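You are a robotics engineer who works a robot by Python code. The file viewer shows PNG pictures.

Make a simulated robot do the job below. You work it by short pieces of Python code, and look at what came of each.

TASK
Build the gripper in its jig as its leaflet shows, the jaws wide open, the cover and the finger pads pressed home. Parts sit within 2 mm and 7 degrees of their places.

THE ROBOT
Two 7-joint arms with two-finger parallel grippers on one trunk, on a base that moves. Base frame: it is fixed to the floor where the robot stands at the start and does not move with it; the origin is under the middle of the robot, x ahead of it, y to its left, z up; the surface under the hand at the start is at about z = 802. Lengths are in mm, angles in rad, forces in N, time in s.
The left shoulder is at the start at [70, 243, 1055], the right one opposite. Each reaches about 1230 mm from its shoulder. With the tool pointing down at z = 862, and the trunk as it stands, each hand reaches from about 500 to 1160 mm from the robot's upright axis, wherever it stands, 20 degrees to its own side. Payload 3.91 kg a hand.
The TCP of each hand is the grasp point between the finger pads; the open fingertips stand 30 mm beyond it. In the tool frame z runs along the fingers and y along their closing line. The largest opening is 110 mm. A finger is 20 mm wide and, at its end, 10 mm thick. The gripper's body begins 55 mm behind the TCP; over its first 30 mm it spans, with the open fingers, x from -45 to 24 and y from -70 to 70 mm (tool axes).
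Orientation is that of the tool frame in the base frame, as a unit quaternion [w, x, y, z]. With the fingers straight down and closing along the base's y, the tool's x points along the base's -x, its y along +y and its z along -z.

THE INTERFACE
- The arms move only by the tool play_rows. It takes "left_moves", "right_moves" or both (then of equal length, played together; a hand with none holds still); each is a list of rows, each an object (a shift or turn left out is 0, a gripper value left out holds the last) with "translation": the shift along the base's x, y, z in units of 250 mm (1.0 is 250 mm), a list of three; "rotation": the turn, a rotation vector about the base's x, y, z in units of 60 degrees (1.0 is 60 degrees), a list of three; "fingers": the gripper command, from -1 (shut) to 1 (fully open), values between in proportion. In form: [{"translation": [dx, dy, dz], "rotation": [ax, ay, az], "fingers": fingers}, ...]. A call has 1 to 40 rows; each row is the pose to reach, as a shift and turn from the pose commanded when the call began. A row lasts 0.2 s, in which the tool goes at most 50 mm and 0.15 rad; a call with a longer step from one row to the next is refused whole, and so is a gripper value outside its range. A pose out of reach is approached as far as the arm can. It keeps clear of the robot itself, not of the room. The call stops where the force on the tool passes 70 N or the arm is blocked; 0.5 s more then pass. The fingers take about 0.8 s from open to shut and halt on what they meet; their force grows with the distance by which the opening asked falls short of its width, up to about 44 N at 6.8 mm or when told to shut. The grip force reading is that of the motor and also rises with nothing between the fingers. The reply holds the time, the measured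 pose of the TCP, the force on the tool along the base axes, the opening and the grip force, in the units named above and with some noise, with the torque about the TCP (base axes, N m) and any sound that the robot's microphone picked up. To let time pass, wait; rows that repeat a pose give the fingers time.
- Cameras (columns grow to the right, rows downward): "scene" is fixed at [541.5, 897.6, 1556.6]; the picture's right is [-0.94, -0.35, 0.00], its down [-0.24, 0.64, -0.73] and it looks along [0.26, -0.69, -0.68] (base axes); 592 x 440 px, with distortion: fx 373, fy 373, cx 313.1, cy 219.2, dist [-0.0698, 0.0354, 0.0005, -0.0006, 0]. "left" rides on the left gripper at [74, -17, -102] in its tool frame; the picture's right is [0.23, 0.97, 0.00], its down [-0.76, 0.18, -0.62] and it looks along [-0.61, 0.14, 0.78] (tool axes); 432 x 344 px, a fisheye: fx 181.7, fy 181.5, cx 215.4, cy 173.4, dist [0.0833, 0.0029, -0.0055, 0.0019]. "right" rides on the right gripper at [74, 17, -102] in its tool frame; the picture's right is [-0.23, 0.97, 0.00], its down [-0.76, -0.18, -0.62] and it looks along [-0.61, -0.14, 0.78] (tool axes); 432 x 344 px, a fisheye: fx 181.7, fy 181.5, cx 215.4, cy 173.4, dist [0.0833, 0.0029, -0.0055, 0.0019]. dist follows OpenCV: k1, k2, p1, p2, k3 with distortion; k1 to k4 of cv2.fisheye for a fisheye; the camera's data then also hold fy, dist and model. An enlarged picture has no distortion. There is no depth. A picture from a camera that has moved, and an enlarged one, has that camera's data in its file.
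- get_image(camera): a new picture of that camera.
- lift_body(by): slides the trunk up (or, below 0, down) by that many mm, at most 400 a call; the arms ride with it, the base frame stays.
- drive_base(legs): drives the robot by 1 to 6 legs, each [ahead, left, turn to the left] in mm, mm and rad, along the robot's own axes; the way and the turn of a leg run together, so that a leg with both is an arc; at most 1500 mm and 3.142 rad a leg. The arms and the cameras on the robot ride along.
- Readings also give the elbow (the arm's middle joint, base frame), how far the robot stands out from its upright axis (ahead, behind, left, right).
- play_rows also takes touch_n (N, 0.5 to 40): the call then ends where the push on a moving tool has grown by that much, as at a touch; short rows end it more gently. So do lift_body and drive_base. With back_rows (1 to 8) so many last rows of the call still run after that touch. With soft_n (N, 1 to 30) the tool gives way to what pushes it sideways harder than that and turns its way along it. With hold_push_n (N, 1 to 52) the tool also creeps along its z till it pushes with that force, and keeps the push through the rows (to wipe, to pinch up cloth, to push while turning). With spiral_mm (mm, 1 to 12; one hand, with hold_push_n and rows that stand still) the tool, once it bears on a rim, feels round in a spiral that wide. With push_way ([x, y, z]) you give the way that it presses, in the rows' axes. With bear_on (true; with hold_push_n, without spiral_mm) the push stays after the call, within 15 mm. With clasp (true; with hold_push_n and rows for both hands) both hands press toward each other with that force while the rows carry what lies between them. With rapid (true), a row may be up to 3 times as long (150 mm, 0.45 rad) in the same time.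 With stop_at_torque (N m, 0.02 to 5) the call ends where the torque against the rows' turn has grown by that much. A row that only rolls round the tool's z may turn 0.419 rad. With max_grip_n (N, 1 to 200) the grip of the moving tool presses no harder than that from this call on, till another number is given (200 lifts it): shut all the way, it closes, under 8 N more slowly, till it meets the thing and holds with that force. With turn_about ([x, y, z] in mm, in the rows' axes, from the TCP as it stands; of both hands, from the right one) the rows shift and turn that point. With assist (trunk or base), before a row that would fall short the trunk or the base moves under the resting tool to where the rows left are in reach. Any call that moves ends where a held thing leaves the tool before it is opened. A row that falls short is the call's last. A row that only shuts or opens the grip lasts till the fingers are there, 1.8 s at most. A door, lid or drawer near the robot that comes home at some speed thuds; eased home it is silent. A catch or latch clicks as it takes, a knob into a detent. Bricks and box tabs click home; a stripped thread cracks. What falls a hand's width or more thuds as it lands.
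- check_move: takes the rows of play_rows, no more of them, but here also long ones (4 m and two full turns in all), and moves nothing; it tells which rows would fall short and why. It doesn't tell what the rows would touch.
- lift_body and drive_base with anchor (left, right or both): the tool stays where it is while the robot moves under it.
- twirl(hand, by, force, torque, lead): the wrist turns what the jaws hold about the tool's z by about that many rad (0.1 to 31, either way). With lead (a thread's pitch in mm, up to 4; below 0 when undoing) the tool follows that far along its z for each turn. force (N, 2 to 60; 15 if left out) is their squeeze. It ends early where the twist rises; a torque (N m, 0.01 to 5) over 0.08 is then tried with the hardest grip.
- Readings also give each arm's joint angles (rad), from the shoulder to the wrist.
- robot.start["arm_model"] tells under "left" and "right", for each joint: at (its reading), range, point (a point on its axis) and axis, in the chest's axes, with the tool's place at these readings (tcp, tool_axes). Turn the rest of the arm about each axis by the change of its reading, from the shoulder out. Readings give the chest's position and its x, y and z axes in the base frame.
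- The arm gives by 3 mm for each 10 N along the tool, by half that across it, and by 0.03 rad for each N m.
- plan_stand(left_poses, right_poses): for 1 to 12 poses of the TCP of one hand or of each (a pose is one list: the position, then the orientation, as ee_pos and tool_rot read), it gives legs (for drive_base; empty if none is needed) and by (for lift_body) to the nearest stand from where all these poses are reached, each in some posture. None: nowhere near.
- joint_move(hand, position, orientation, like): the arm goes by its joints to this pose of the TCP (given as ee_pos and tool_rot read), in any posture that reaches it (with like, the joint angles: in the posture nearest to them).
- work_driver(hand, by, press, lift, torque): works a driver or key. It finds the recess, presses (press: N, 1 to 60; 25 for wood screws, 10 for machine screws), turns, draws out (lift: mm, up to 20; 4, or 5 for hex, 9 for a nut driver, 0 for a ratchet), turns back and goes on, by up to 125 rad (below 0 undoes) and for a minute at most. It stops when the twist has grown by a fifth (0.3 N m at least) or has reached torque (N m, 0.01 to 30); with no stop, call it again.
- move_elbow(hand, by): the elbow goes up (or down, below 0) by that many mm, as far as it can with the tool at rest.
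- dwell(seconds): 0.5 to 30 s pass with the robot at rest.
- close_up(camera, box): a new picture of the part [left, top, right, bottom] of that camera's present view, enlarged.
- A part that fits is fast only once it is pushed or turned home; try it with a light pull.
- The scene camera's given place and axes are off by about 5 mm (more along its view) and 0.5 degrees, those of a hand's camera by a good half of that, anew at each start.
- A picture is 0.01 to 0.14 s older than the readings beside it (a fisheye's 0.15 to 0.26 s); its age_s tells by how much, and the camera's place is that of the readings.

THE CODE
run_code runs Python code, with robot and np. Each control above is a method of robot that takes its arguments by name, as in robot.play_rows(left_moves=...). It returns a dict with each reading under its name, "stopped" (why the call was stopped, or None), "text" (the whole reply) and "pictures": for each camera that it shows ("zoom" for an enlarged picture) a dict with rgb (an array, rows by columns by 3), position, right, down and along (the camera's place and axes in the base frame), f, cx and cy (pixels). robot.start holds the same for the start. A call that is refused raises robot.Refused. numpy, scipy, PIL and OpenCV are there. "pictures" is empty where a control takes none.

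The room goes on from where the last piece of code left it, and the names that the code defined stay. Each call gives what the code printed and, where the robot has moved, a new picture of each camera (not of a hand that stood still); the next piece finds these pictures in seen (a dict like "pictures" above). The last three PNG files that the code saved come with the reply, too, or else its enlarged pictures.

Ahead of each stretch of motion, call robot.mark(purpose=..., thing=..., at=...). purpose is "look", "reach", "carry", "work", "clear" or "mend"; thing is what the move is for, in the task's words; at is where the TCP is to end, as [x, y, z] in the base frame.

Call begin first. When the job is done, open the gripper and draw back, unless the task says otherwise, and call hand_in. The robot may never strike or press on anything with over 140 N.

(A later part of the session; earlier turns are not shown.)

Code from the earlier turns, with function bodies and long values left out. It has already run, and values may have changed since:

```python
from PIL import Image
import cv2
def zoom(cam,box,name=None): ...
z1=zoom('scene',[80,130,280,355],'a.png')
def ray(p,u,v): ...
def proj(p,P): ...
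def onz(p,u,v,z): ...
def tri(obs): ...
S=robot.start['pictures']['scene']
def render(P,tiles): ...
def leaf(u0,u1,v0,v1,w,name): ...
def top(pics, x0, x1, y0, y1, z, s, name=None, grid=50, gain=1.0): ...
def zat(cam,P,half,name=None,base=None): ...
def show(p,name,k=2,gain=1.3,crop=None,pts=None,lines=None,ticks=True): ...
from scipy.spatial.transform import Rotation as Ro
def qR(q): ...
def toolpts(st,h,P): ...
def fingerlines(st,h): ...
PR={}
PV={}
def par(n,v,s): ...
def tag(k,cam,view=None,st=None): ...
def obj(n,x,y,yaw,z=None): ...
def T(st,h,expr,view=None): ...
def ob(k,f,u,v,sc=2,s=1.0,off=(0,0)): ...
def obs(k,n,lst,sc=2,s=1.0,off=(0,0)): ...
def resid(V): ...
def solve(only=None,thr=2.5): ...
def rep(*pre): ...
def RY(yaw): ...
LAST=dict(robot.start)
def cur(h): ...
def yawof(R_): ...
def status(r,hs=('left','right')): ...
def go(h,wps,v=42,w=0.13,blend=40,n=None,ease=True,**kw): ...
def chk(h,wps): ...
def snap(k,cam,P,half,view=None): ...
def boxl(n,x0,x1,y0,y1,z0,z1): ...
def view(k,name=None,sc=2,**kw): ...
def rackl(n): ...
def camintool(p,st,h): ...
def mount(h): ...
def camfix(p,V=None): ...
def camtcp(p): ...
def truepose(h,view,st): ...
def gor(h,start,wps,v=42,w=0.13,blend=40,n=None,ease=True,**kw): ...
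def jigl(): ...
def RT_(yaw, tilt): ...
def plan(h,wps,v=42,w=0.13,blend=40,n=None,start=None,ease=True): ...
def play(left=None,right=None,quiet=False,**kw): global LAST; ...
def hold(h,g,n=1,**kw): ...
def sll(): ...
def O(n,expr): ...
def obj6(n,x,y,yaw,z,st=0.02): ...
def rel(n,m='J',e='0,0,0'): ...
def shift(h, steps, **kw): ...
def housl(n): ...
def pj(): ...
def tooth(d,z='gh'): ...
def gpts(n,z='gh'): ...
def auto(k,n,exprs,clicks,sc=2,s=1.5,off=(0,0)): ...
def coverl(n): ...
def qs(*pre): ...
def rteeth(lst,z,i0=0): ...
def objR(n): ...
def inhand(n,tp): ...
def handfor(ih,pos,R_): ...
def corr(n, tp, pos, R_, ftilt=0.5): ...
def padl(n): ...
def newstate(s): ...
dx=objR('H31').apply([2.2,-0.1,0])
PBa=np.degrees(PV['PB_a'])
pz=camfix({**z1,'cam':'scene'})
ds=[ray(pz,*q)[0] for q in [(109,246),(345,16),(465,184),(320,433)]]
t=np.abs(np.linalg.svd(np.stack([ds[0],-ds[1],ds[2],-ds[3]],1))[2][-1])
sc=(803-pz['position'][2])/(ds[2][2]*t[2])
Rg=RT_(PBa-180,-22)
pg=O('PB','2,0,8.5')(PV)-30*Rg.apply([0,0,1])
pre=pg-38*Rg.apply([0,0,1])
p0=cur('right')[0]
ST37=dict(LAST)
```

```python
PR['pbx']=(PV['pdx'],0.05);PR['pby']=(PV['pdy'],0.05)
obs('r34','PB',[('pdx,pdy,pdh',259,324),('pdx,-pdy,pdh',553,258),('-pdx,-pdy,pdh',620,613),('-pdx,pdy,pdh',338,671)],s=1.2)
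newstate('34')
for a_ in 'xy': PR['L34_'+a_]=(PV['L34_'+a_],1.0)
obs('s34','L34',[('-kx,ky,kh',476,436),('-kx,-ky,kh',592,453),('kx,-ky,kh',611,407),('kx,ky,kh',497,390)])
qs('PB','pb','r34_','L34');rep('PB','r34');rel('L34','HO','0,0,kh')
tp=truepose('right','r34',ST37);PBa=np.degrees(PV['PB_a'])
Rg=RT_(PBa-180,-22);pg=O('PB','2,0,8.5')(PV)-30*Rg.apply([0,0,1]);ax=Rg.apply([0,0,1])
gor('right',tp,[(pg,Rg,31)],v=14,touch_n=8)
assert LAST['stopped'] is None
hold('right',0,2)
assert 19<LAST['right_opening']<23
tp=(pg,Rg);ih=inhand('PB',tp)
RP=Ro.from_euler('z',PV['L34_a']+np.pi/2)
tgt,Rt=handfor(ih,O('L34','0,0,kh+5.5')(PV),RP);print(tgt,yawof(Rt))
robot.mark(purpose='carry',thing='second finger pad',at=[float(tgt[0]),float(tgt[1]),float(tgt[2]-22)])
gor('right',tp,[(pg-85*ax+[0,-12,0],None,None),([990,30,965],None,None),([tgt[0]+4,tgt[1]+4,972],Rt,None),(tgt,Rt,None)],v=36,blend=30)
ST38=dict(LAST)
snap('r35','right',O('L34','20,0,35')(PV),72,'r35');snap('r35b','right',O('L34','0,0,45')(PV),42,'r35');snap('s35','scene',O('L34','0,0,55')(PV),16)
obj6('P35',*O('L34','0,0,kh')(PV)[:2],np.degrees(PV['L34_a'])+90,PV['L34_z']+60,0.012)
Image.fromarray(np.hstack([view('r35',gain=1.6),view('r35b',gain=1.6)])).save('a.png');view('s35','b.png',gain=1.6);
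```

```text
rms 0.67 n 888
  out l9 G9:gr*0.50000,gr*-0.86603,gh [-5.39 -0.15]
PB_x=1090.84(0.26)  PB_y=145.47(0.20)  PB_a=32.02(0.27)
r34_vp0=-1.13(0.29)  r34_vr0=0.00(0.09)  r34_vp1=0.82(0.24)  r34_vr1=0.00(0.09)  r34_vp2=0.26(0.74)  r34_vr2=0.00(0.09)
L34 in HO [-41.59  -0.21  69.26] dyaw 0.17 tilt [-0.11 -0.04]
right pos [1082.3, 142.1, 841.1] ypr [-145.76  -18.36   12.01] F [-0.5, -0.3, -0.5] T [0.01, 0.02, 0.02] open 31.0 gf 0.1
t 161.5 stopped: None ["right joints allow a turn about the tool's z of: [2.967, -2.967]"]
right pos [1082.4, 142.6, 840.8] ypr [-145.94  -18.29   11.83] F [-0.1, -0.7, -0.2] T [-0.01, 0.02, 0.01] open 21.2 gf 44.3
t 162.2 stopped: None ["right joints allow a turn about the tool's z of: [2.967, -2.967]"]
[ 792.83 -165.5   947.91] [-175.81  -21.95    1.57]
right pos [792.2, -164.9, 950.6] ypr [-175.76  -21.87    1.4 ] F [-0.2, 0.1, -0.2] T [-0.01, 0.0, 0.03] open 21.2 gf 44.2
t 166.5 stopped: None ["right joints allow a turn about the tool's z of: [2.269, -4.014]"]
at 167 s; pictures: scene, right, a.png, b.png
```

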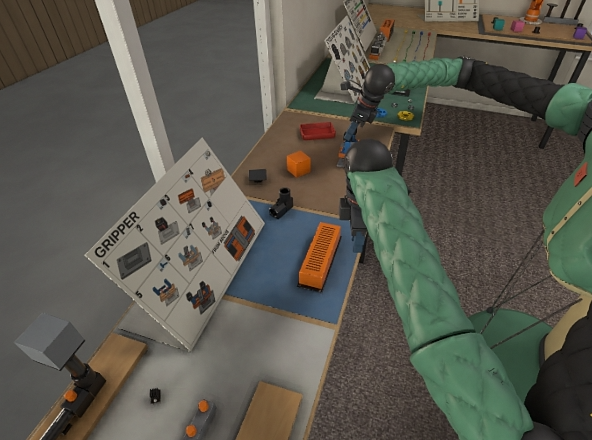

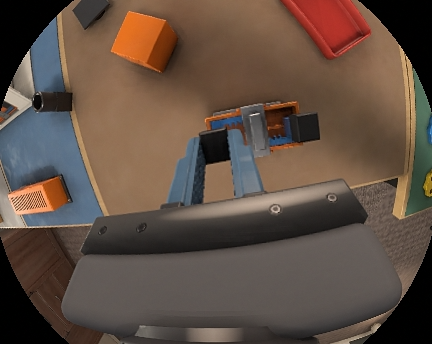

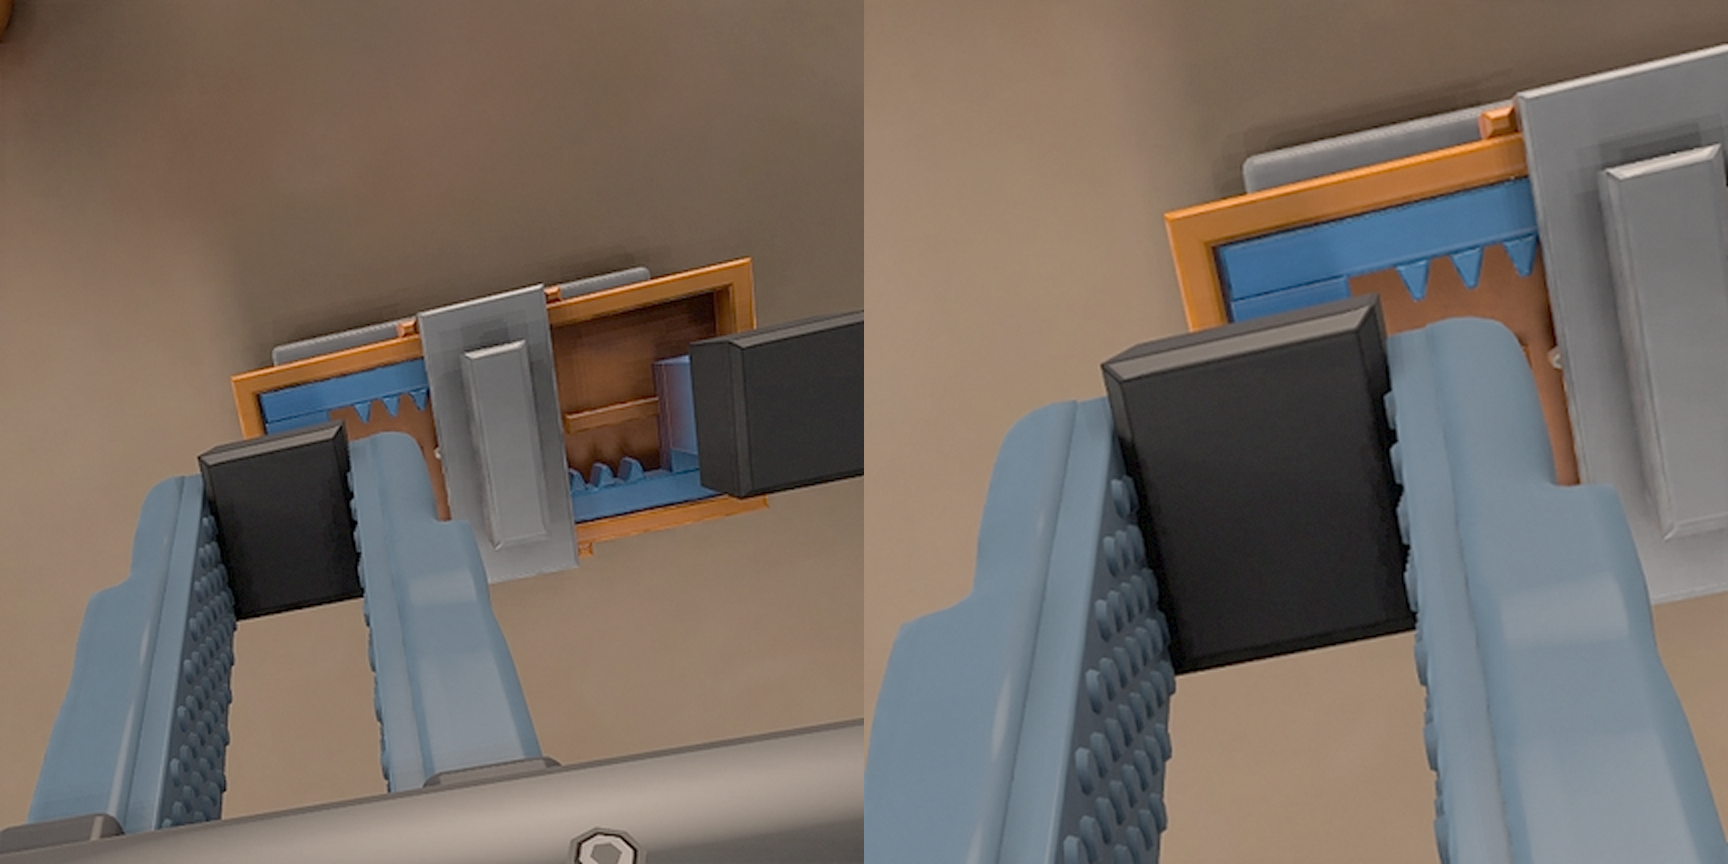

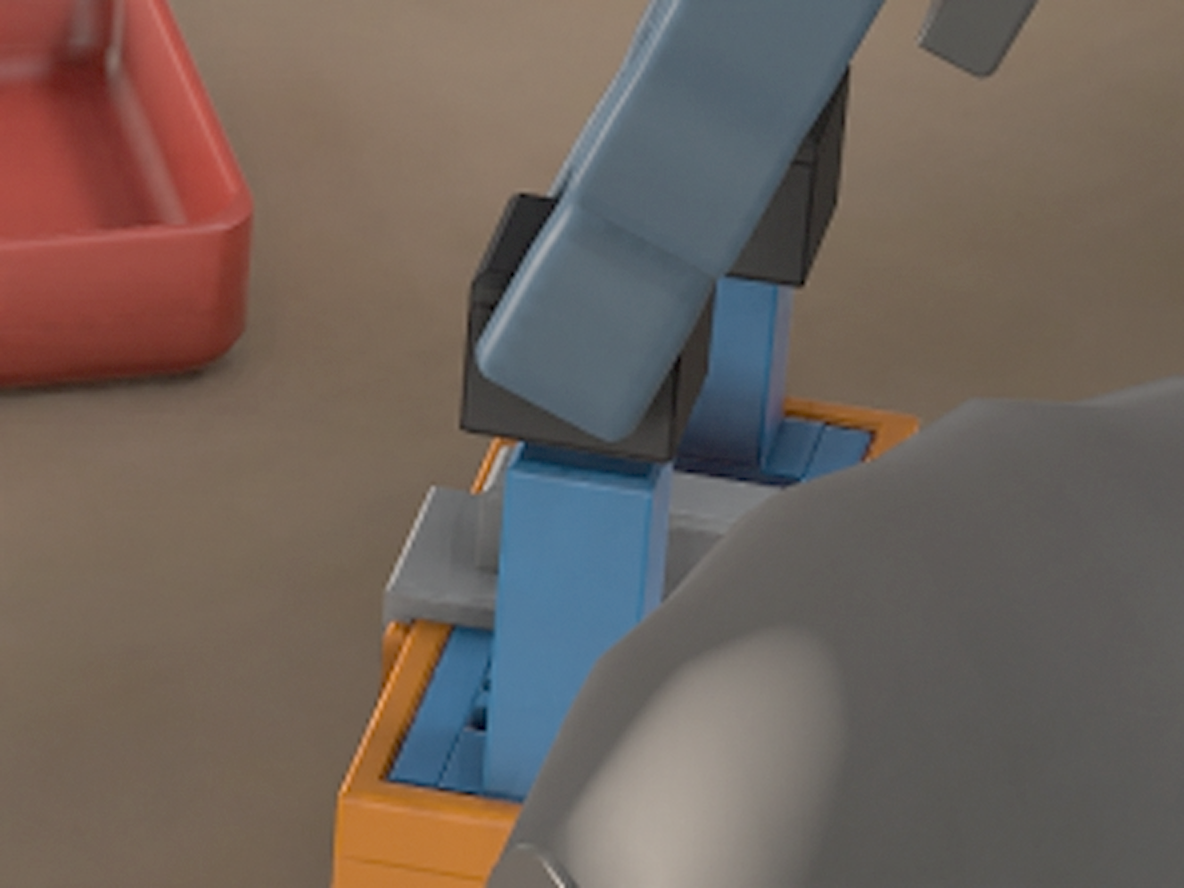

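```python
newstate('35')
obs('r35','H35',[('-hx,hy,hh',231,376),('hx,hy,hh',751,257),('hx,-hy,hh',770,506),('hix,hiy,hiz',726,286),('rx,0,rz',566,424)])
obs('r35b','H35',[('-hx,hy,hh',1165,213),('-hix,hiy,hiz',1211,246)],off=(864,0))
obs('r35b','L35',[('-kx,kb,kbh',1221,247)]+rteeth([(1526,274),(1473,286),(1419,299)],'kth',4),off=(864,0))
obs('r35b','P35',[('pdx,pdy,pdh',1101,364),('pdx,-pdy,pdh',1376,303),('pdx,pdy,0',1139,345),('pdx,-pdy,0',1378,293),('-pdx,pdy,pdh',1176,675)],off=(864,0))
obs('s35','P35',[('pdx,pdy,0',460,429),('-pdx,pdy,0',671,462),('pdx,pdy,pdh',471,284),('pdx,-pdy,pdh',513,196)])
obs('s35','L35',[('-kx,ky,kh',506,475),('-kx,-ky,kh',652,496)]);obs('s35','H35',[('-hx,hy,hh',339,796),('hx,-hy,hh',919,420)])
obs('r35','R35',[('kx,-ky,0',655,362)]+rteeth([(597,464),(624,457)],0,5))
obs('r35','PR',[('pdx,pdy,0',689,343),('-pdx,pdy,0',702,487),('pdx,pdy,pdh',735,336),('-pdx,pdy,pdh',742,499)]);obs('s35','PR',[('-pdx,pdy,0',803,287)]);obs('s34','PR',[('pdx,pdy,0',556,266),('-pdx,pdy,0',713,290)])
qs('H35','L35','R35','P35','r35_','PR');rep('r35');rel('H35');rel('L35','H35');rel('L35','H35','0,0,kh');rel('P35','H35');rel('P35','L35');rel('R35','H35');rel('PR','H35');
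```

```text
rms 0.67 n 922
  out l9 G9:gr*0.50000,gr*-0.86603,gh [-5.39 -0.15]
r35_vp0=0.46(0.19)  r35_vr0=-0.02(0.08)  r35_vp1=-0.19(0.54)  r35_vr1=0.02(0.08)  r35_vp2=-0.18(0.48)  r35_vr2=-0.02(0.08)
H35 in J [ 0.14  0.51 34.21] dyaw -89.20 tilt [-0.14  0.23]
L35 in H35 [-42.16   0.12  14.64] dyaw 0.08 tilt [ 0.09 -0.11]
L35 in H35 [-42.27   0.04  69.  ] dyaw 0.08 tilt [ 0.09 -0.11]
P35 in H35 [-41.54   1.35  76.02] dyaw 89.78 tilt [0.24 0.03]
P35 in L35 [ 0.62  1.22 61.38] dyaw 89.71 tilt [0.24 0.03]
R35 in H35 [42.85  0.09 14.89] dyaw 179.40 tilt [-0.09  0.02]
PR in H35 [42.71  0.02 53.24] dyaw 88.74 tilt [0.32 0.28]
at 167 s; pictures: none, as the robot has not moved
```

```python
dx=objR('H35').apply([-0.8,-1.05,0]);dx[2]=0;print(dx)
p0=cur('right')[0]
robot.mark(purpose='work',thing='second finger pad',at=[float(p0[0]+dx[0]),float(p0[1]+dx[1]),926])
shift('right',[(dx*f+[0,0,-z],[0,0,0.25]) for f,z in ((1,1),(1,2.5),(1,4),(1,5.5),(1,7),(1,9),(1,12),(1,15),(1,18),(1,20.5),(1,22.5),(1,24),(1,25.5),(1,27))],touch_n=14)
ST39=dict(LAST)
snap('r36','right',O('L34','30,0,25')(PV),64,'r36');snap('s36','scene',O('L34','0,0,55')(PV),16)
obj6('PL',*O('L35','0,0,kh')(PV)[:2],np.degrees(PV['L35_a'])+90,PV['PR_z'],0.012)
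view('r36','a.png',gain=1.6);view('s36','b.png',gain=1.6,lines=padl('PL'));
```

```text
[-1.1   0.72  0.  ]
right pos [792.5, -161.7, 927.6] ypr [-175.76  -21.99    1.41] F [-0.5, 1.1, 7.4] T [-0.1, -0.01, -0.04] open 21.2 gf 44.4
t 169.5 stopped: None ["right joints allow a turn about the tool's z of: [2.269, -4.014]", 'heard: snap']
at 170 s; pictures: scene, right, a.png, b.png
```

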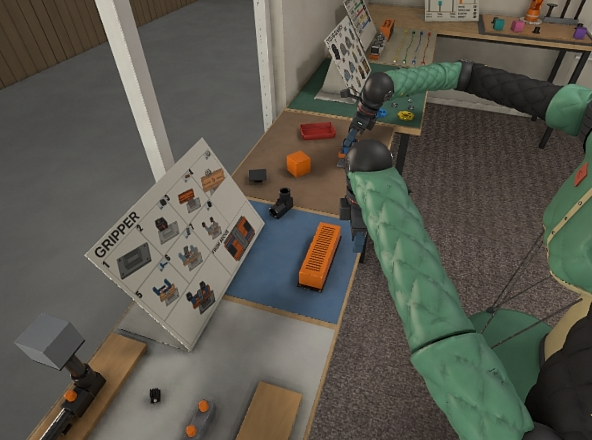

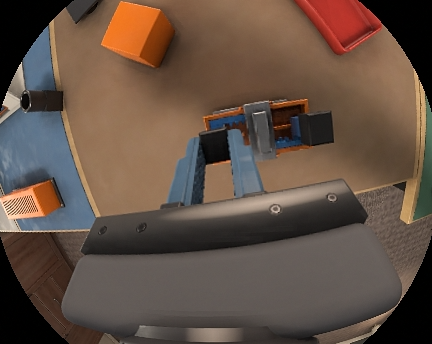

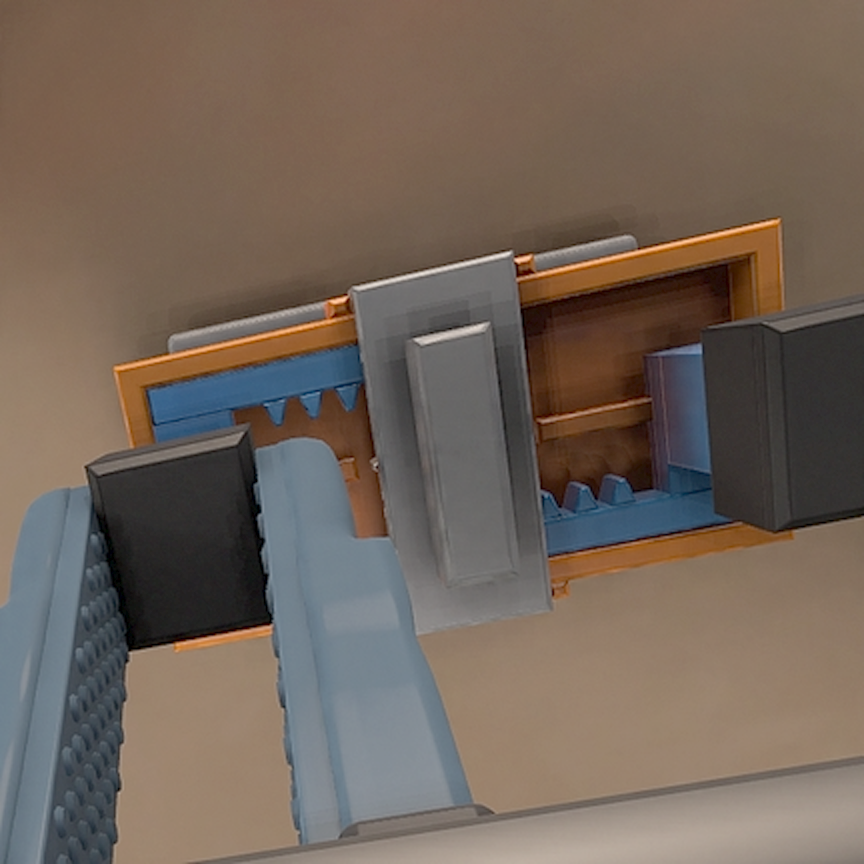

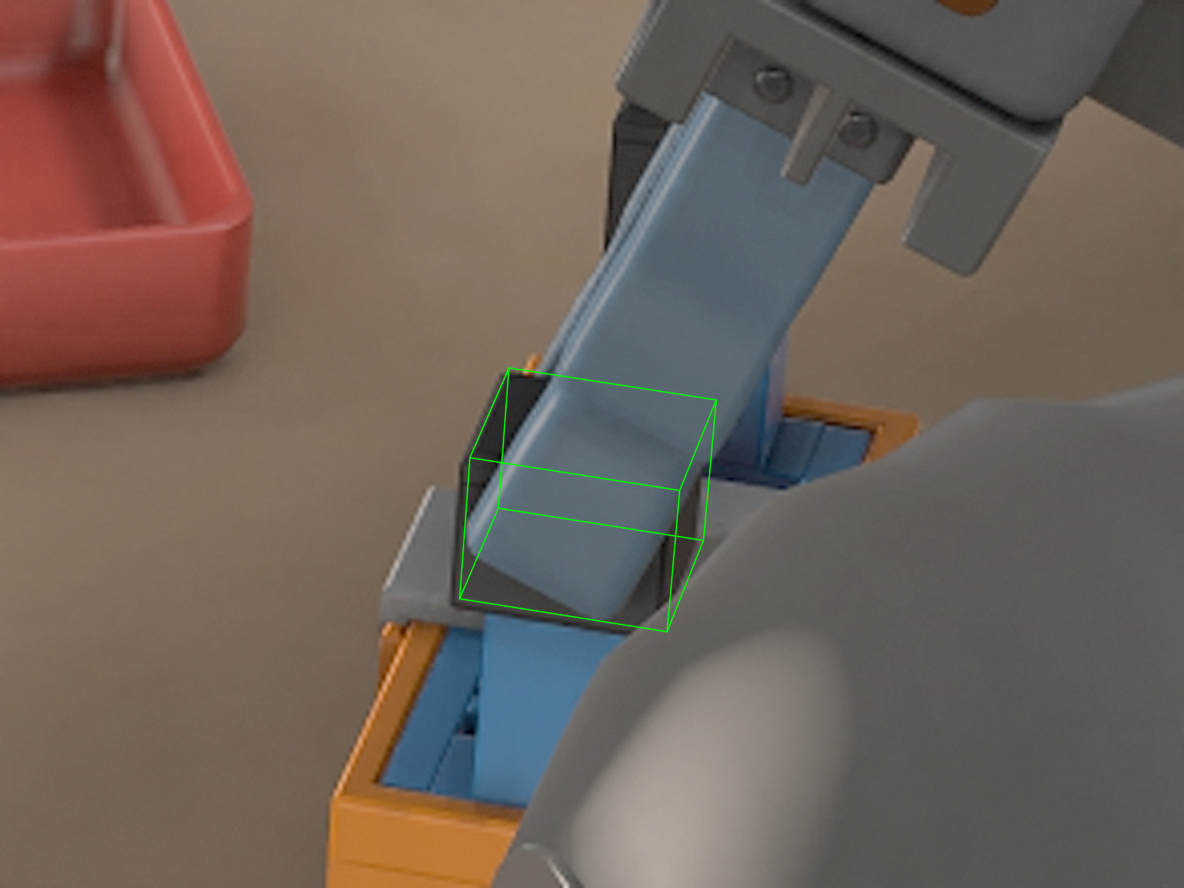

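```python
robot.mark(purpose='clear',thing='second finger pad',at=[700,-260,1010])
shift('right',[([0,0,1.2],None,38),[0,0,2.2]],quiet=True)
p0,R_=cur('right');ax=R_.apply([0,0,1])
rr=plan('right',[(p0-55*ax,None,None),([700,-260,1010],None,110)],v=36,blend=20)
play(right=rr,left=[{'fingers':1.0}]+[{}]*(len(rr)-1))
ST40=dict(LAST)
snap('r37','right',O('J','0,0,60')(PV),44,'r37');snap('s37','scene',O('J','0,0,75')(PV),20);snap('l37','left',O('J','0,0,60')(PV),18,'l37')
view('r37','a.png',gain=1.5);view('s37','b.png',gain=1.5);view('l37','c.png',gain=1.5);
```

```text
left pos [641.6, 328.4, 980.5] ypr [20.15 -0.15 -0.21] F [-0.1, 1.3, 0.0] T [-0.03, -0.01, 0.01] open 109.5 gf 0.0
right pos [700.3, -260.1, 1010.1] ypr [-175.32  -22.08    1.85] F [0.0, -0.1, -0.3] T [-0.04, -0.01, -0.02] open 109.9 gf 0.1
t 172.1 stopped: None ["left joints allow a turn about the tool's z of: [1.047, -4.712]", "right joints allow a turn about the tool's z of: [2.094, -4.014]"]
at 172 s; pictures: scene, right, left, a.png, b.png, c.png
```

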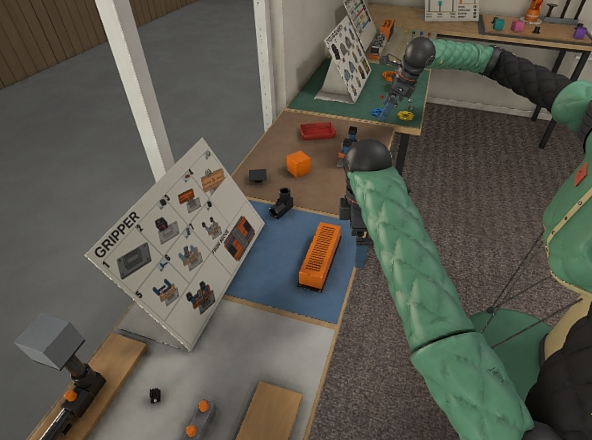

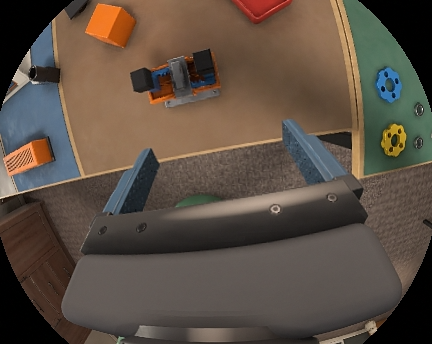

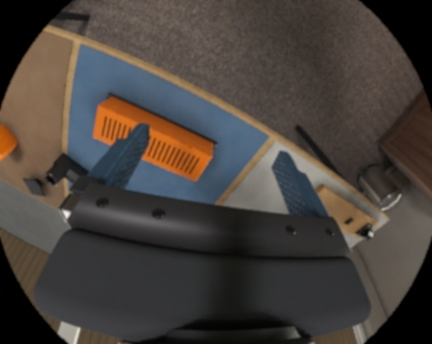

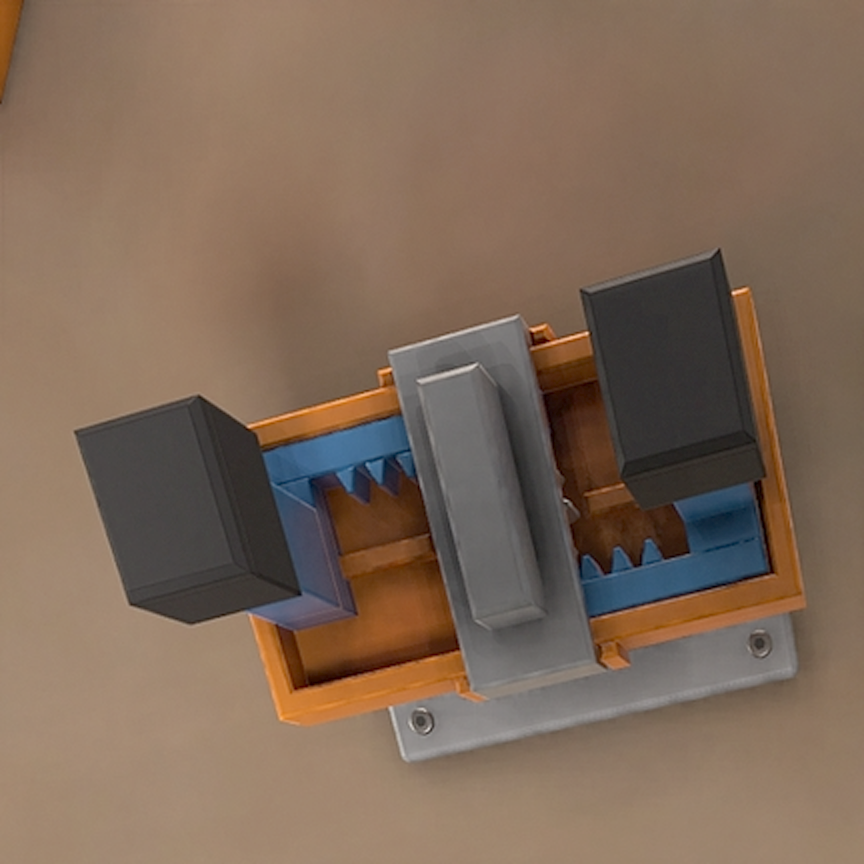

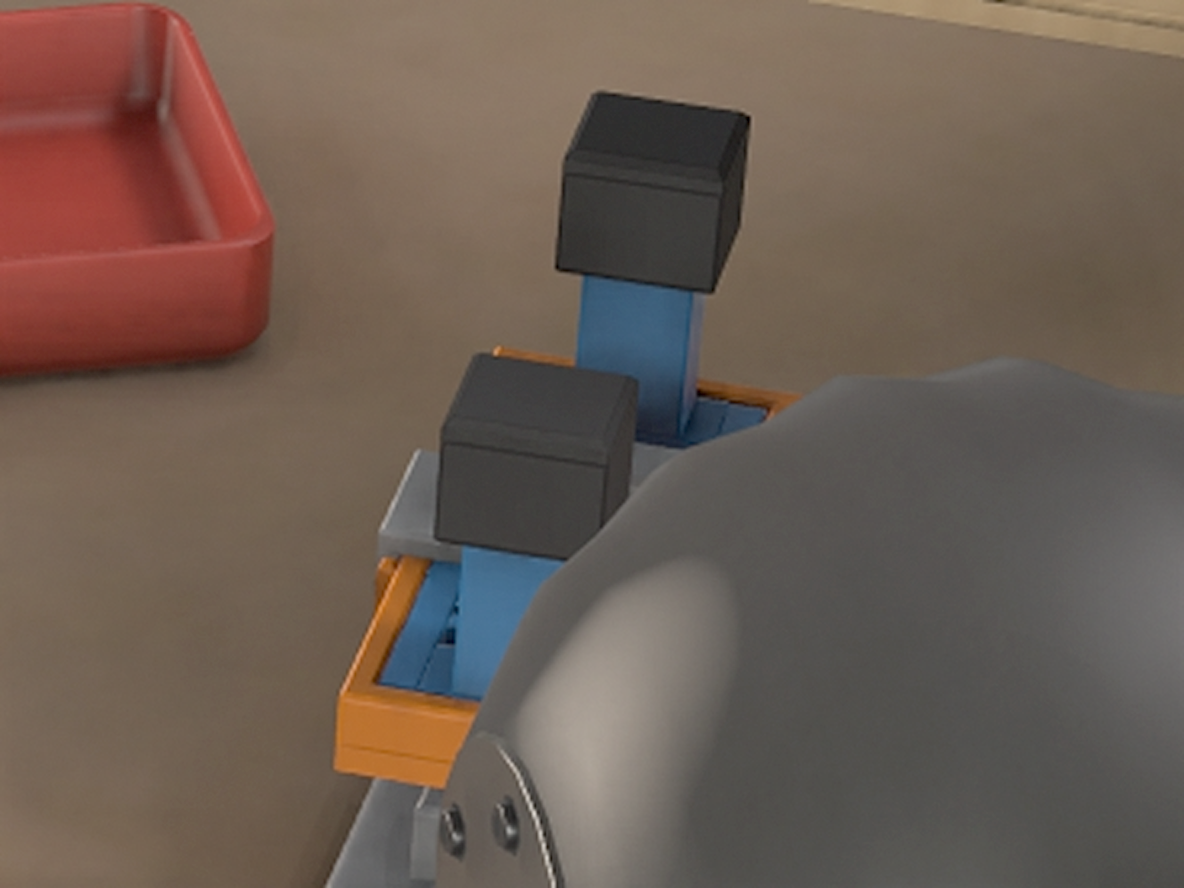

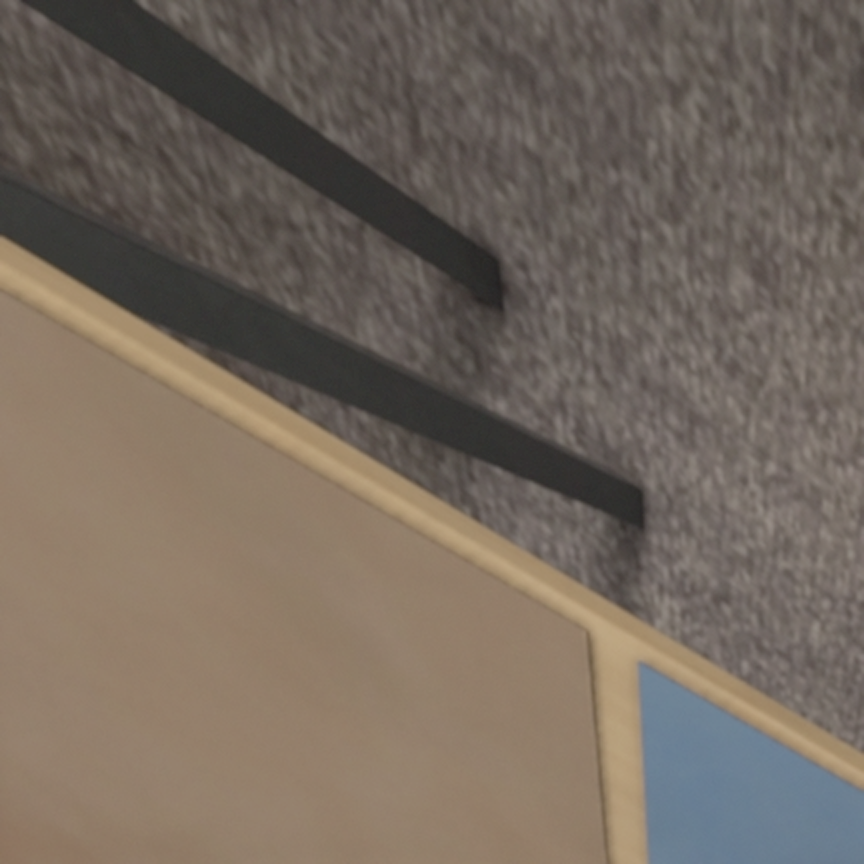

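```python
newstate('37')
for n,o in (('PL37','PL'),('PR37','PR'),('C37','CF')): obj6(n,PV[o+'_x'],PV[o+'_y'],np.degrees(PV[o+'_a']),PV[o+'_z'],0.02)
obs('r37','H37',[('hx,hy,hh',750,286),('hx,-hy,hh',805,598),('-hx,-hy,hh',279,719),('-hx,-hy,hb',301,727),('hix,-hiy,hiz',774,574),('-hix,-hiy,hiz',292,689)]);obs('r37','J',[('-jsx,-jsy,jsz',759,643),('-jsx,jsy,jsz',421,721)])
obs('r37','PL37',[('pdx,pdy,pdh',74,431),('pdx,-pdy,pdh',203,396),('-pdx,-pdy,pdh',248,572),('-pdx,pdy,pdh',129,604),('-pdx,pdy,0',191,624),('-pdx,-pdy,0',301,595)])
obs('r37','PR37',[('pdx,pdy,pdh',580,290),('pdx,-pdy,pdh',721,248),('-pdx,-pdy,pdh',757,443),('-pdx,pdy,pdh',621,479),('-pdx,pdy,0',641,509),('-pdx,-pdy,0',766,477)])
obs('r37','L37',[('kx,-ky,0',356,614)]);obs('r37','R37',[('-kx,kb,kbh',768,572)])
obs('r37','C37',[('cx,cy,ch',388,352),('cx,-cy,ch',520,314),('cgx,cgy,cgh',416,379),('cgx,-cgy,cgh',478,363)])
obs('s37','PR37',[('pdx,pdy,0',556,269),('-pdx,pdy,0',713,293),('pdx,pdy,pdh',564,160),('-pdx,pdy,pdh',723,182)]);obs('s37','PL37',[('pdx,pdy,0',434,539),('pdx,pdy,pdh',441,427),('-pdx,pdy,pdh',607,452)])
obs('s37','H37',[('-hx,hy,hh',339,696),('-hx,hy,hb',335,770),('hx,hy,hh',496,347)]);obs('s37','C37',[('cx,cy,ch',380,531),('cx,-cy,ch',416,451)])
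qs('H37','L37','R37','PL37','PR37','C37','r37_');rel('H37')
for n in ('L37','R37','PL37','PR37','C37'): rel(n,'H37')
now=robot.get_image(camera='scene')['pictures']['scene']['rgb']
Image.fromarray(cv2.resize(np.hstack([S['rgb'][60:440,0:440],now[60:440,0:440]]),None,fx=2,fy=2,interpolation=cv2.INTER_CUBIC)).save('a.png')
```

```text
rms 0.67 n 960
  out l9 G9:gr*0.50000,gr*-0.86603,gh [-5.39 -0.15]
H37 in J [ 0.43  0.03 34.19] dyaw -89.77 tilt [-0.27  0.06]
L37 in H37 [-42.96   0.55  14.9 ] dyaw 0.35 tilt [-0. -0.]
R37 in H37 [41.92  0.32 14.88] dyaw 180.44 tilt [-0. -0.]
PL37 in H37 [-42.36   0.22  52.87] dyaw 89.96 tilt [-0.05  0.34]
PR37 in H37 [41.93  0.43 52.82] dyaw 90.56 tilt [ 0.32 -0.08]
C37 in H37 [ 0.16 -0.06 15.6 ] dyaw 90.31 tilt [0.18 0.58]
at 172 s; pictures: a.png
```

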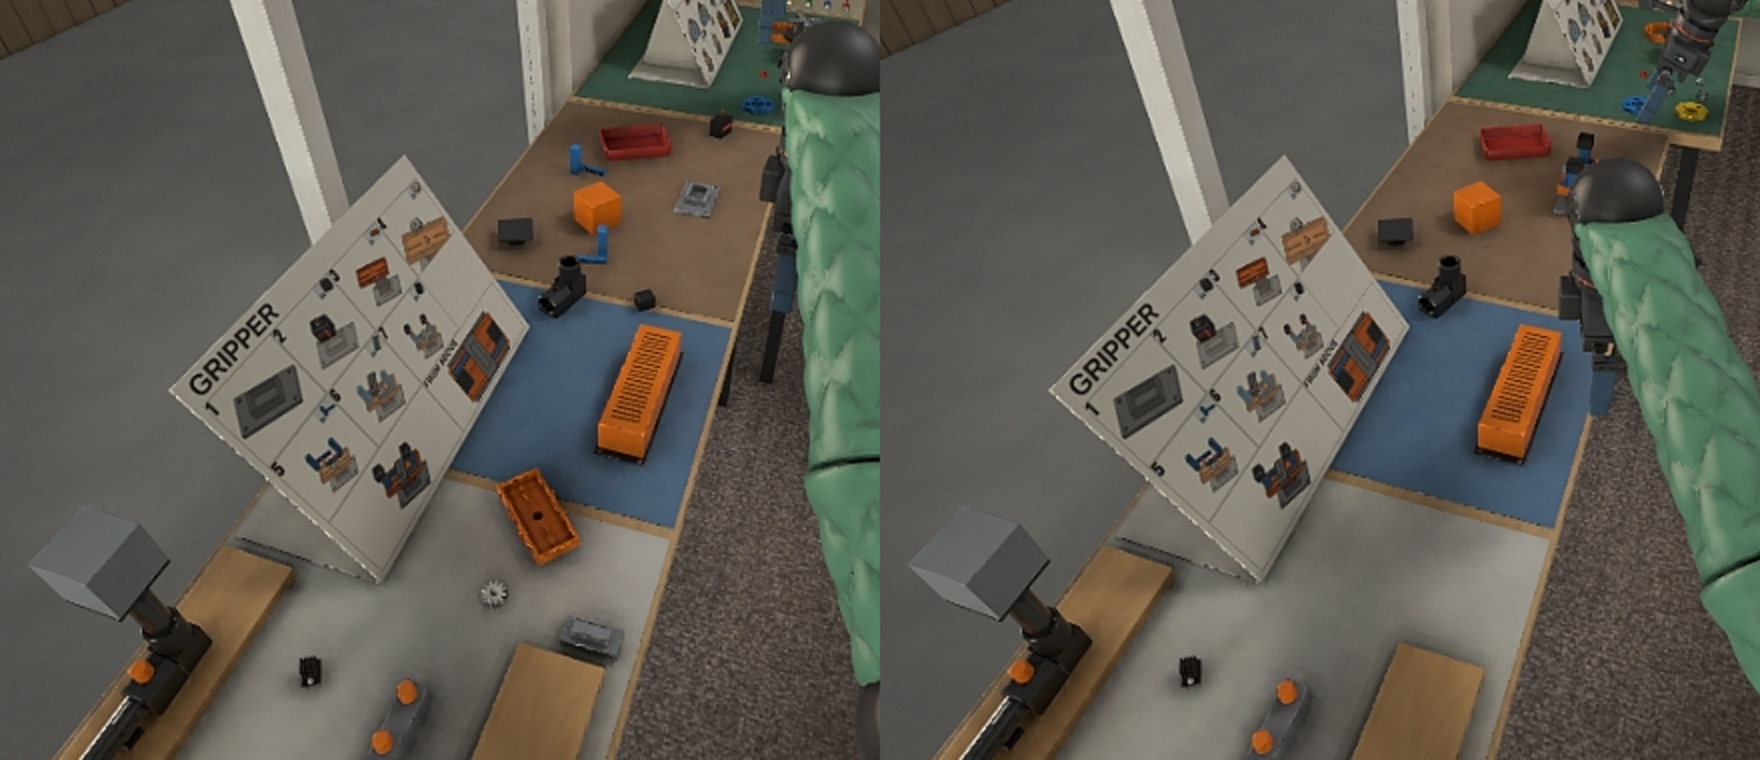

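Request:
hand_in()

```text
Handed in.
```

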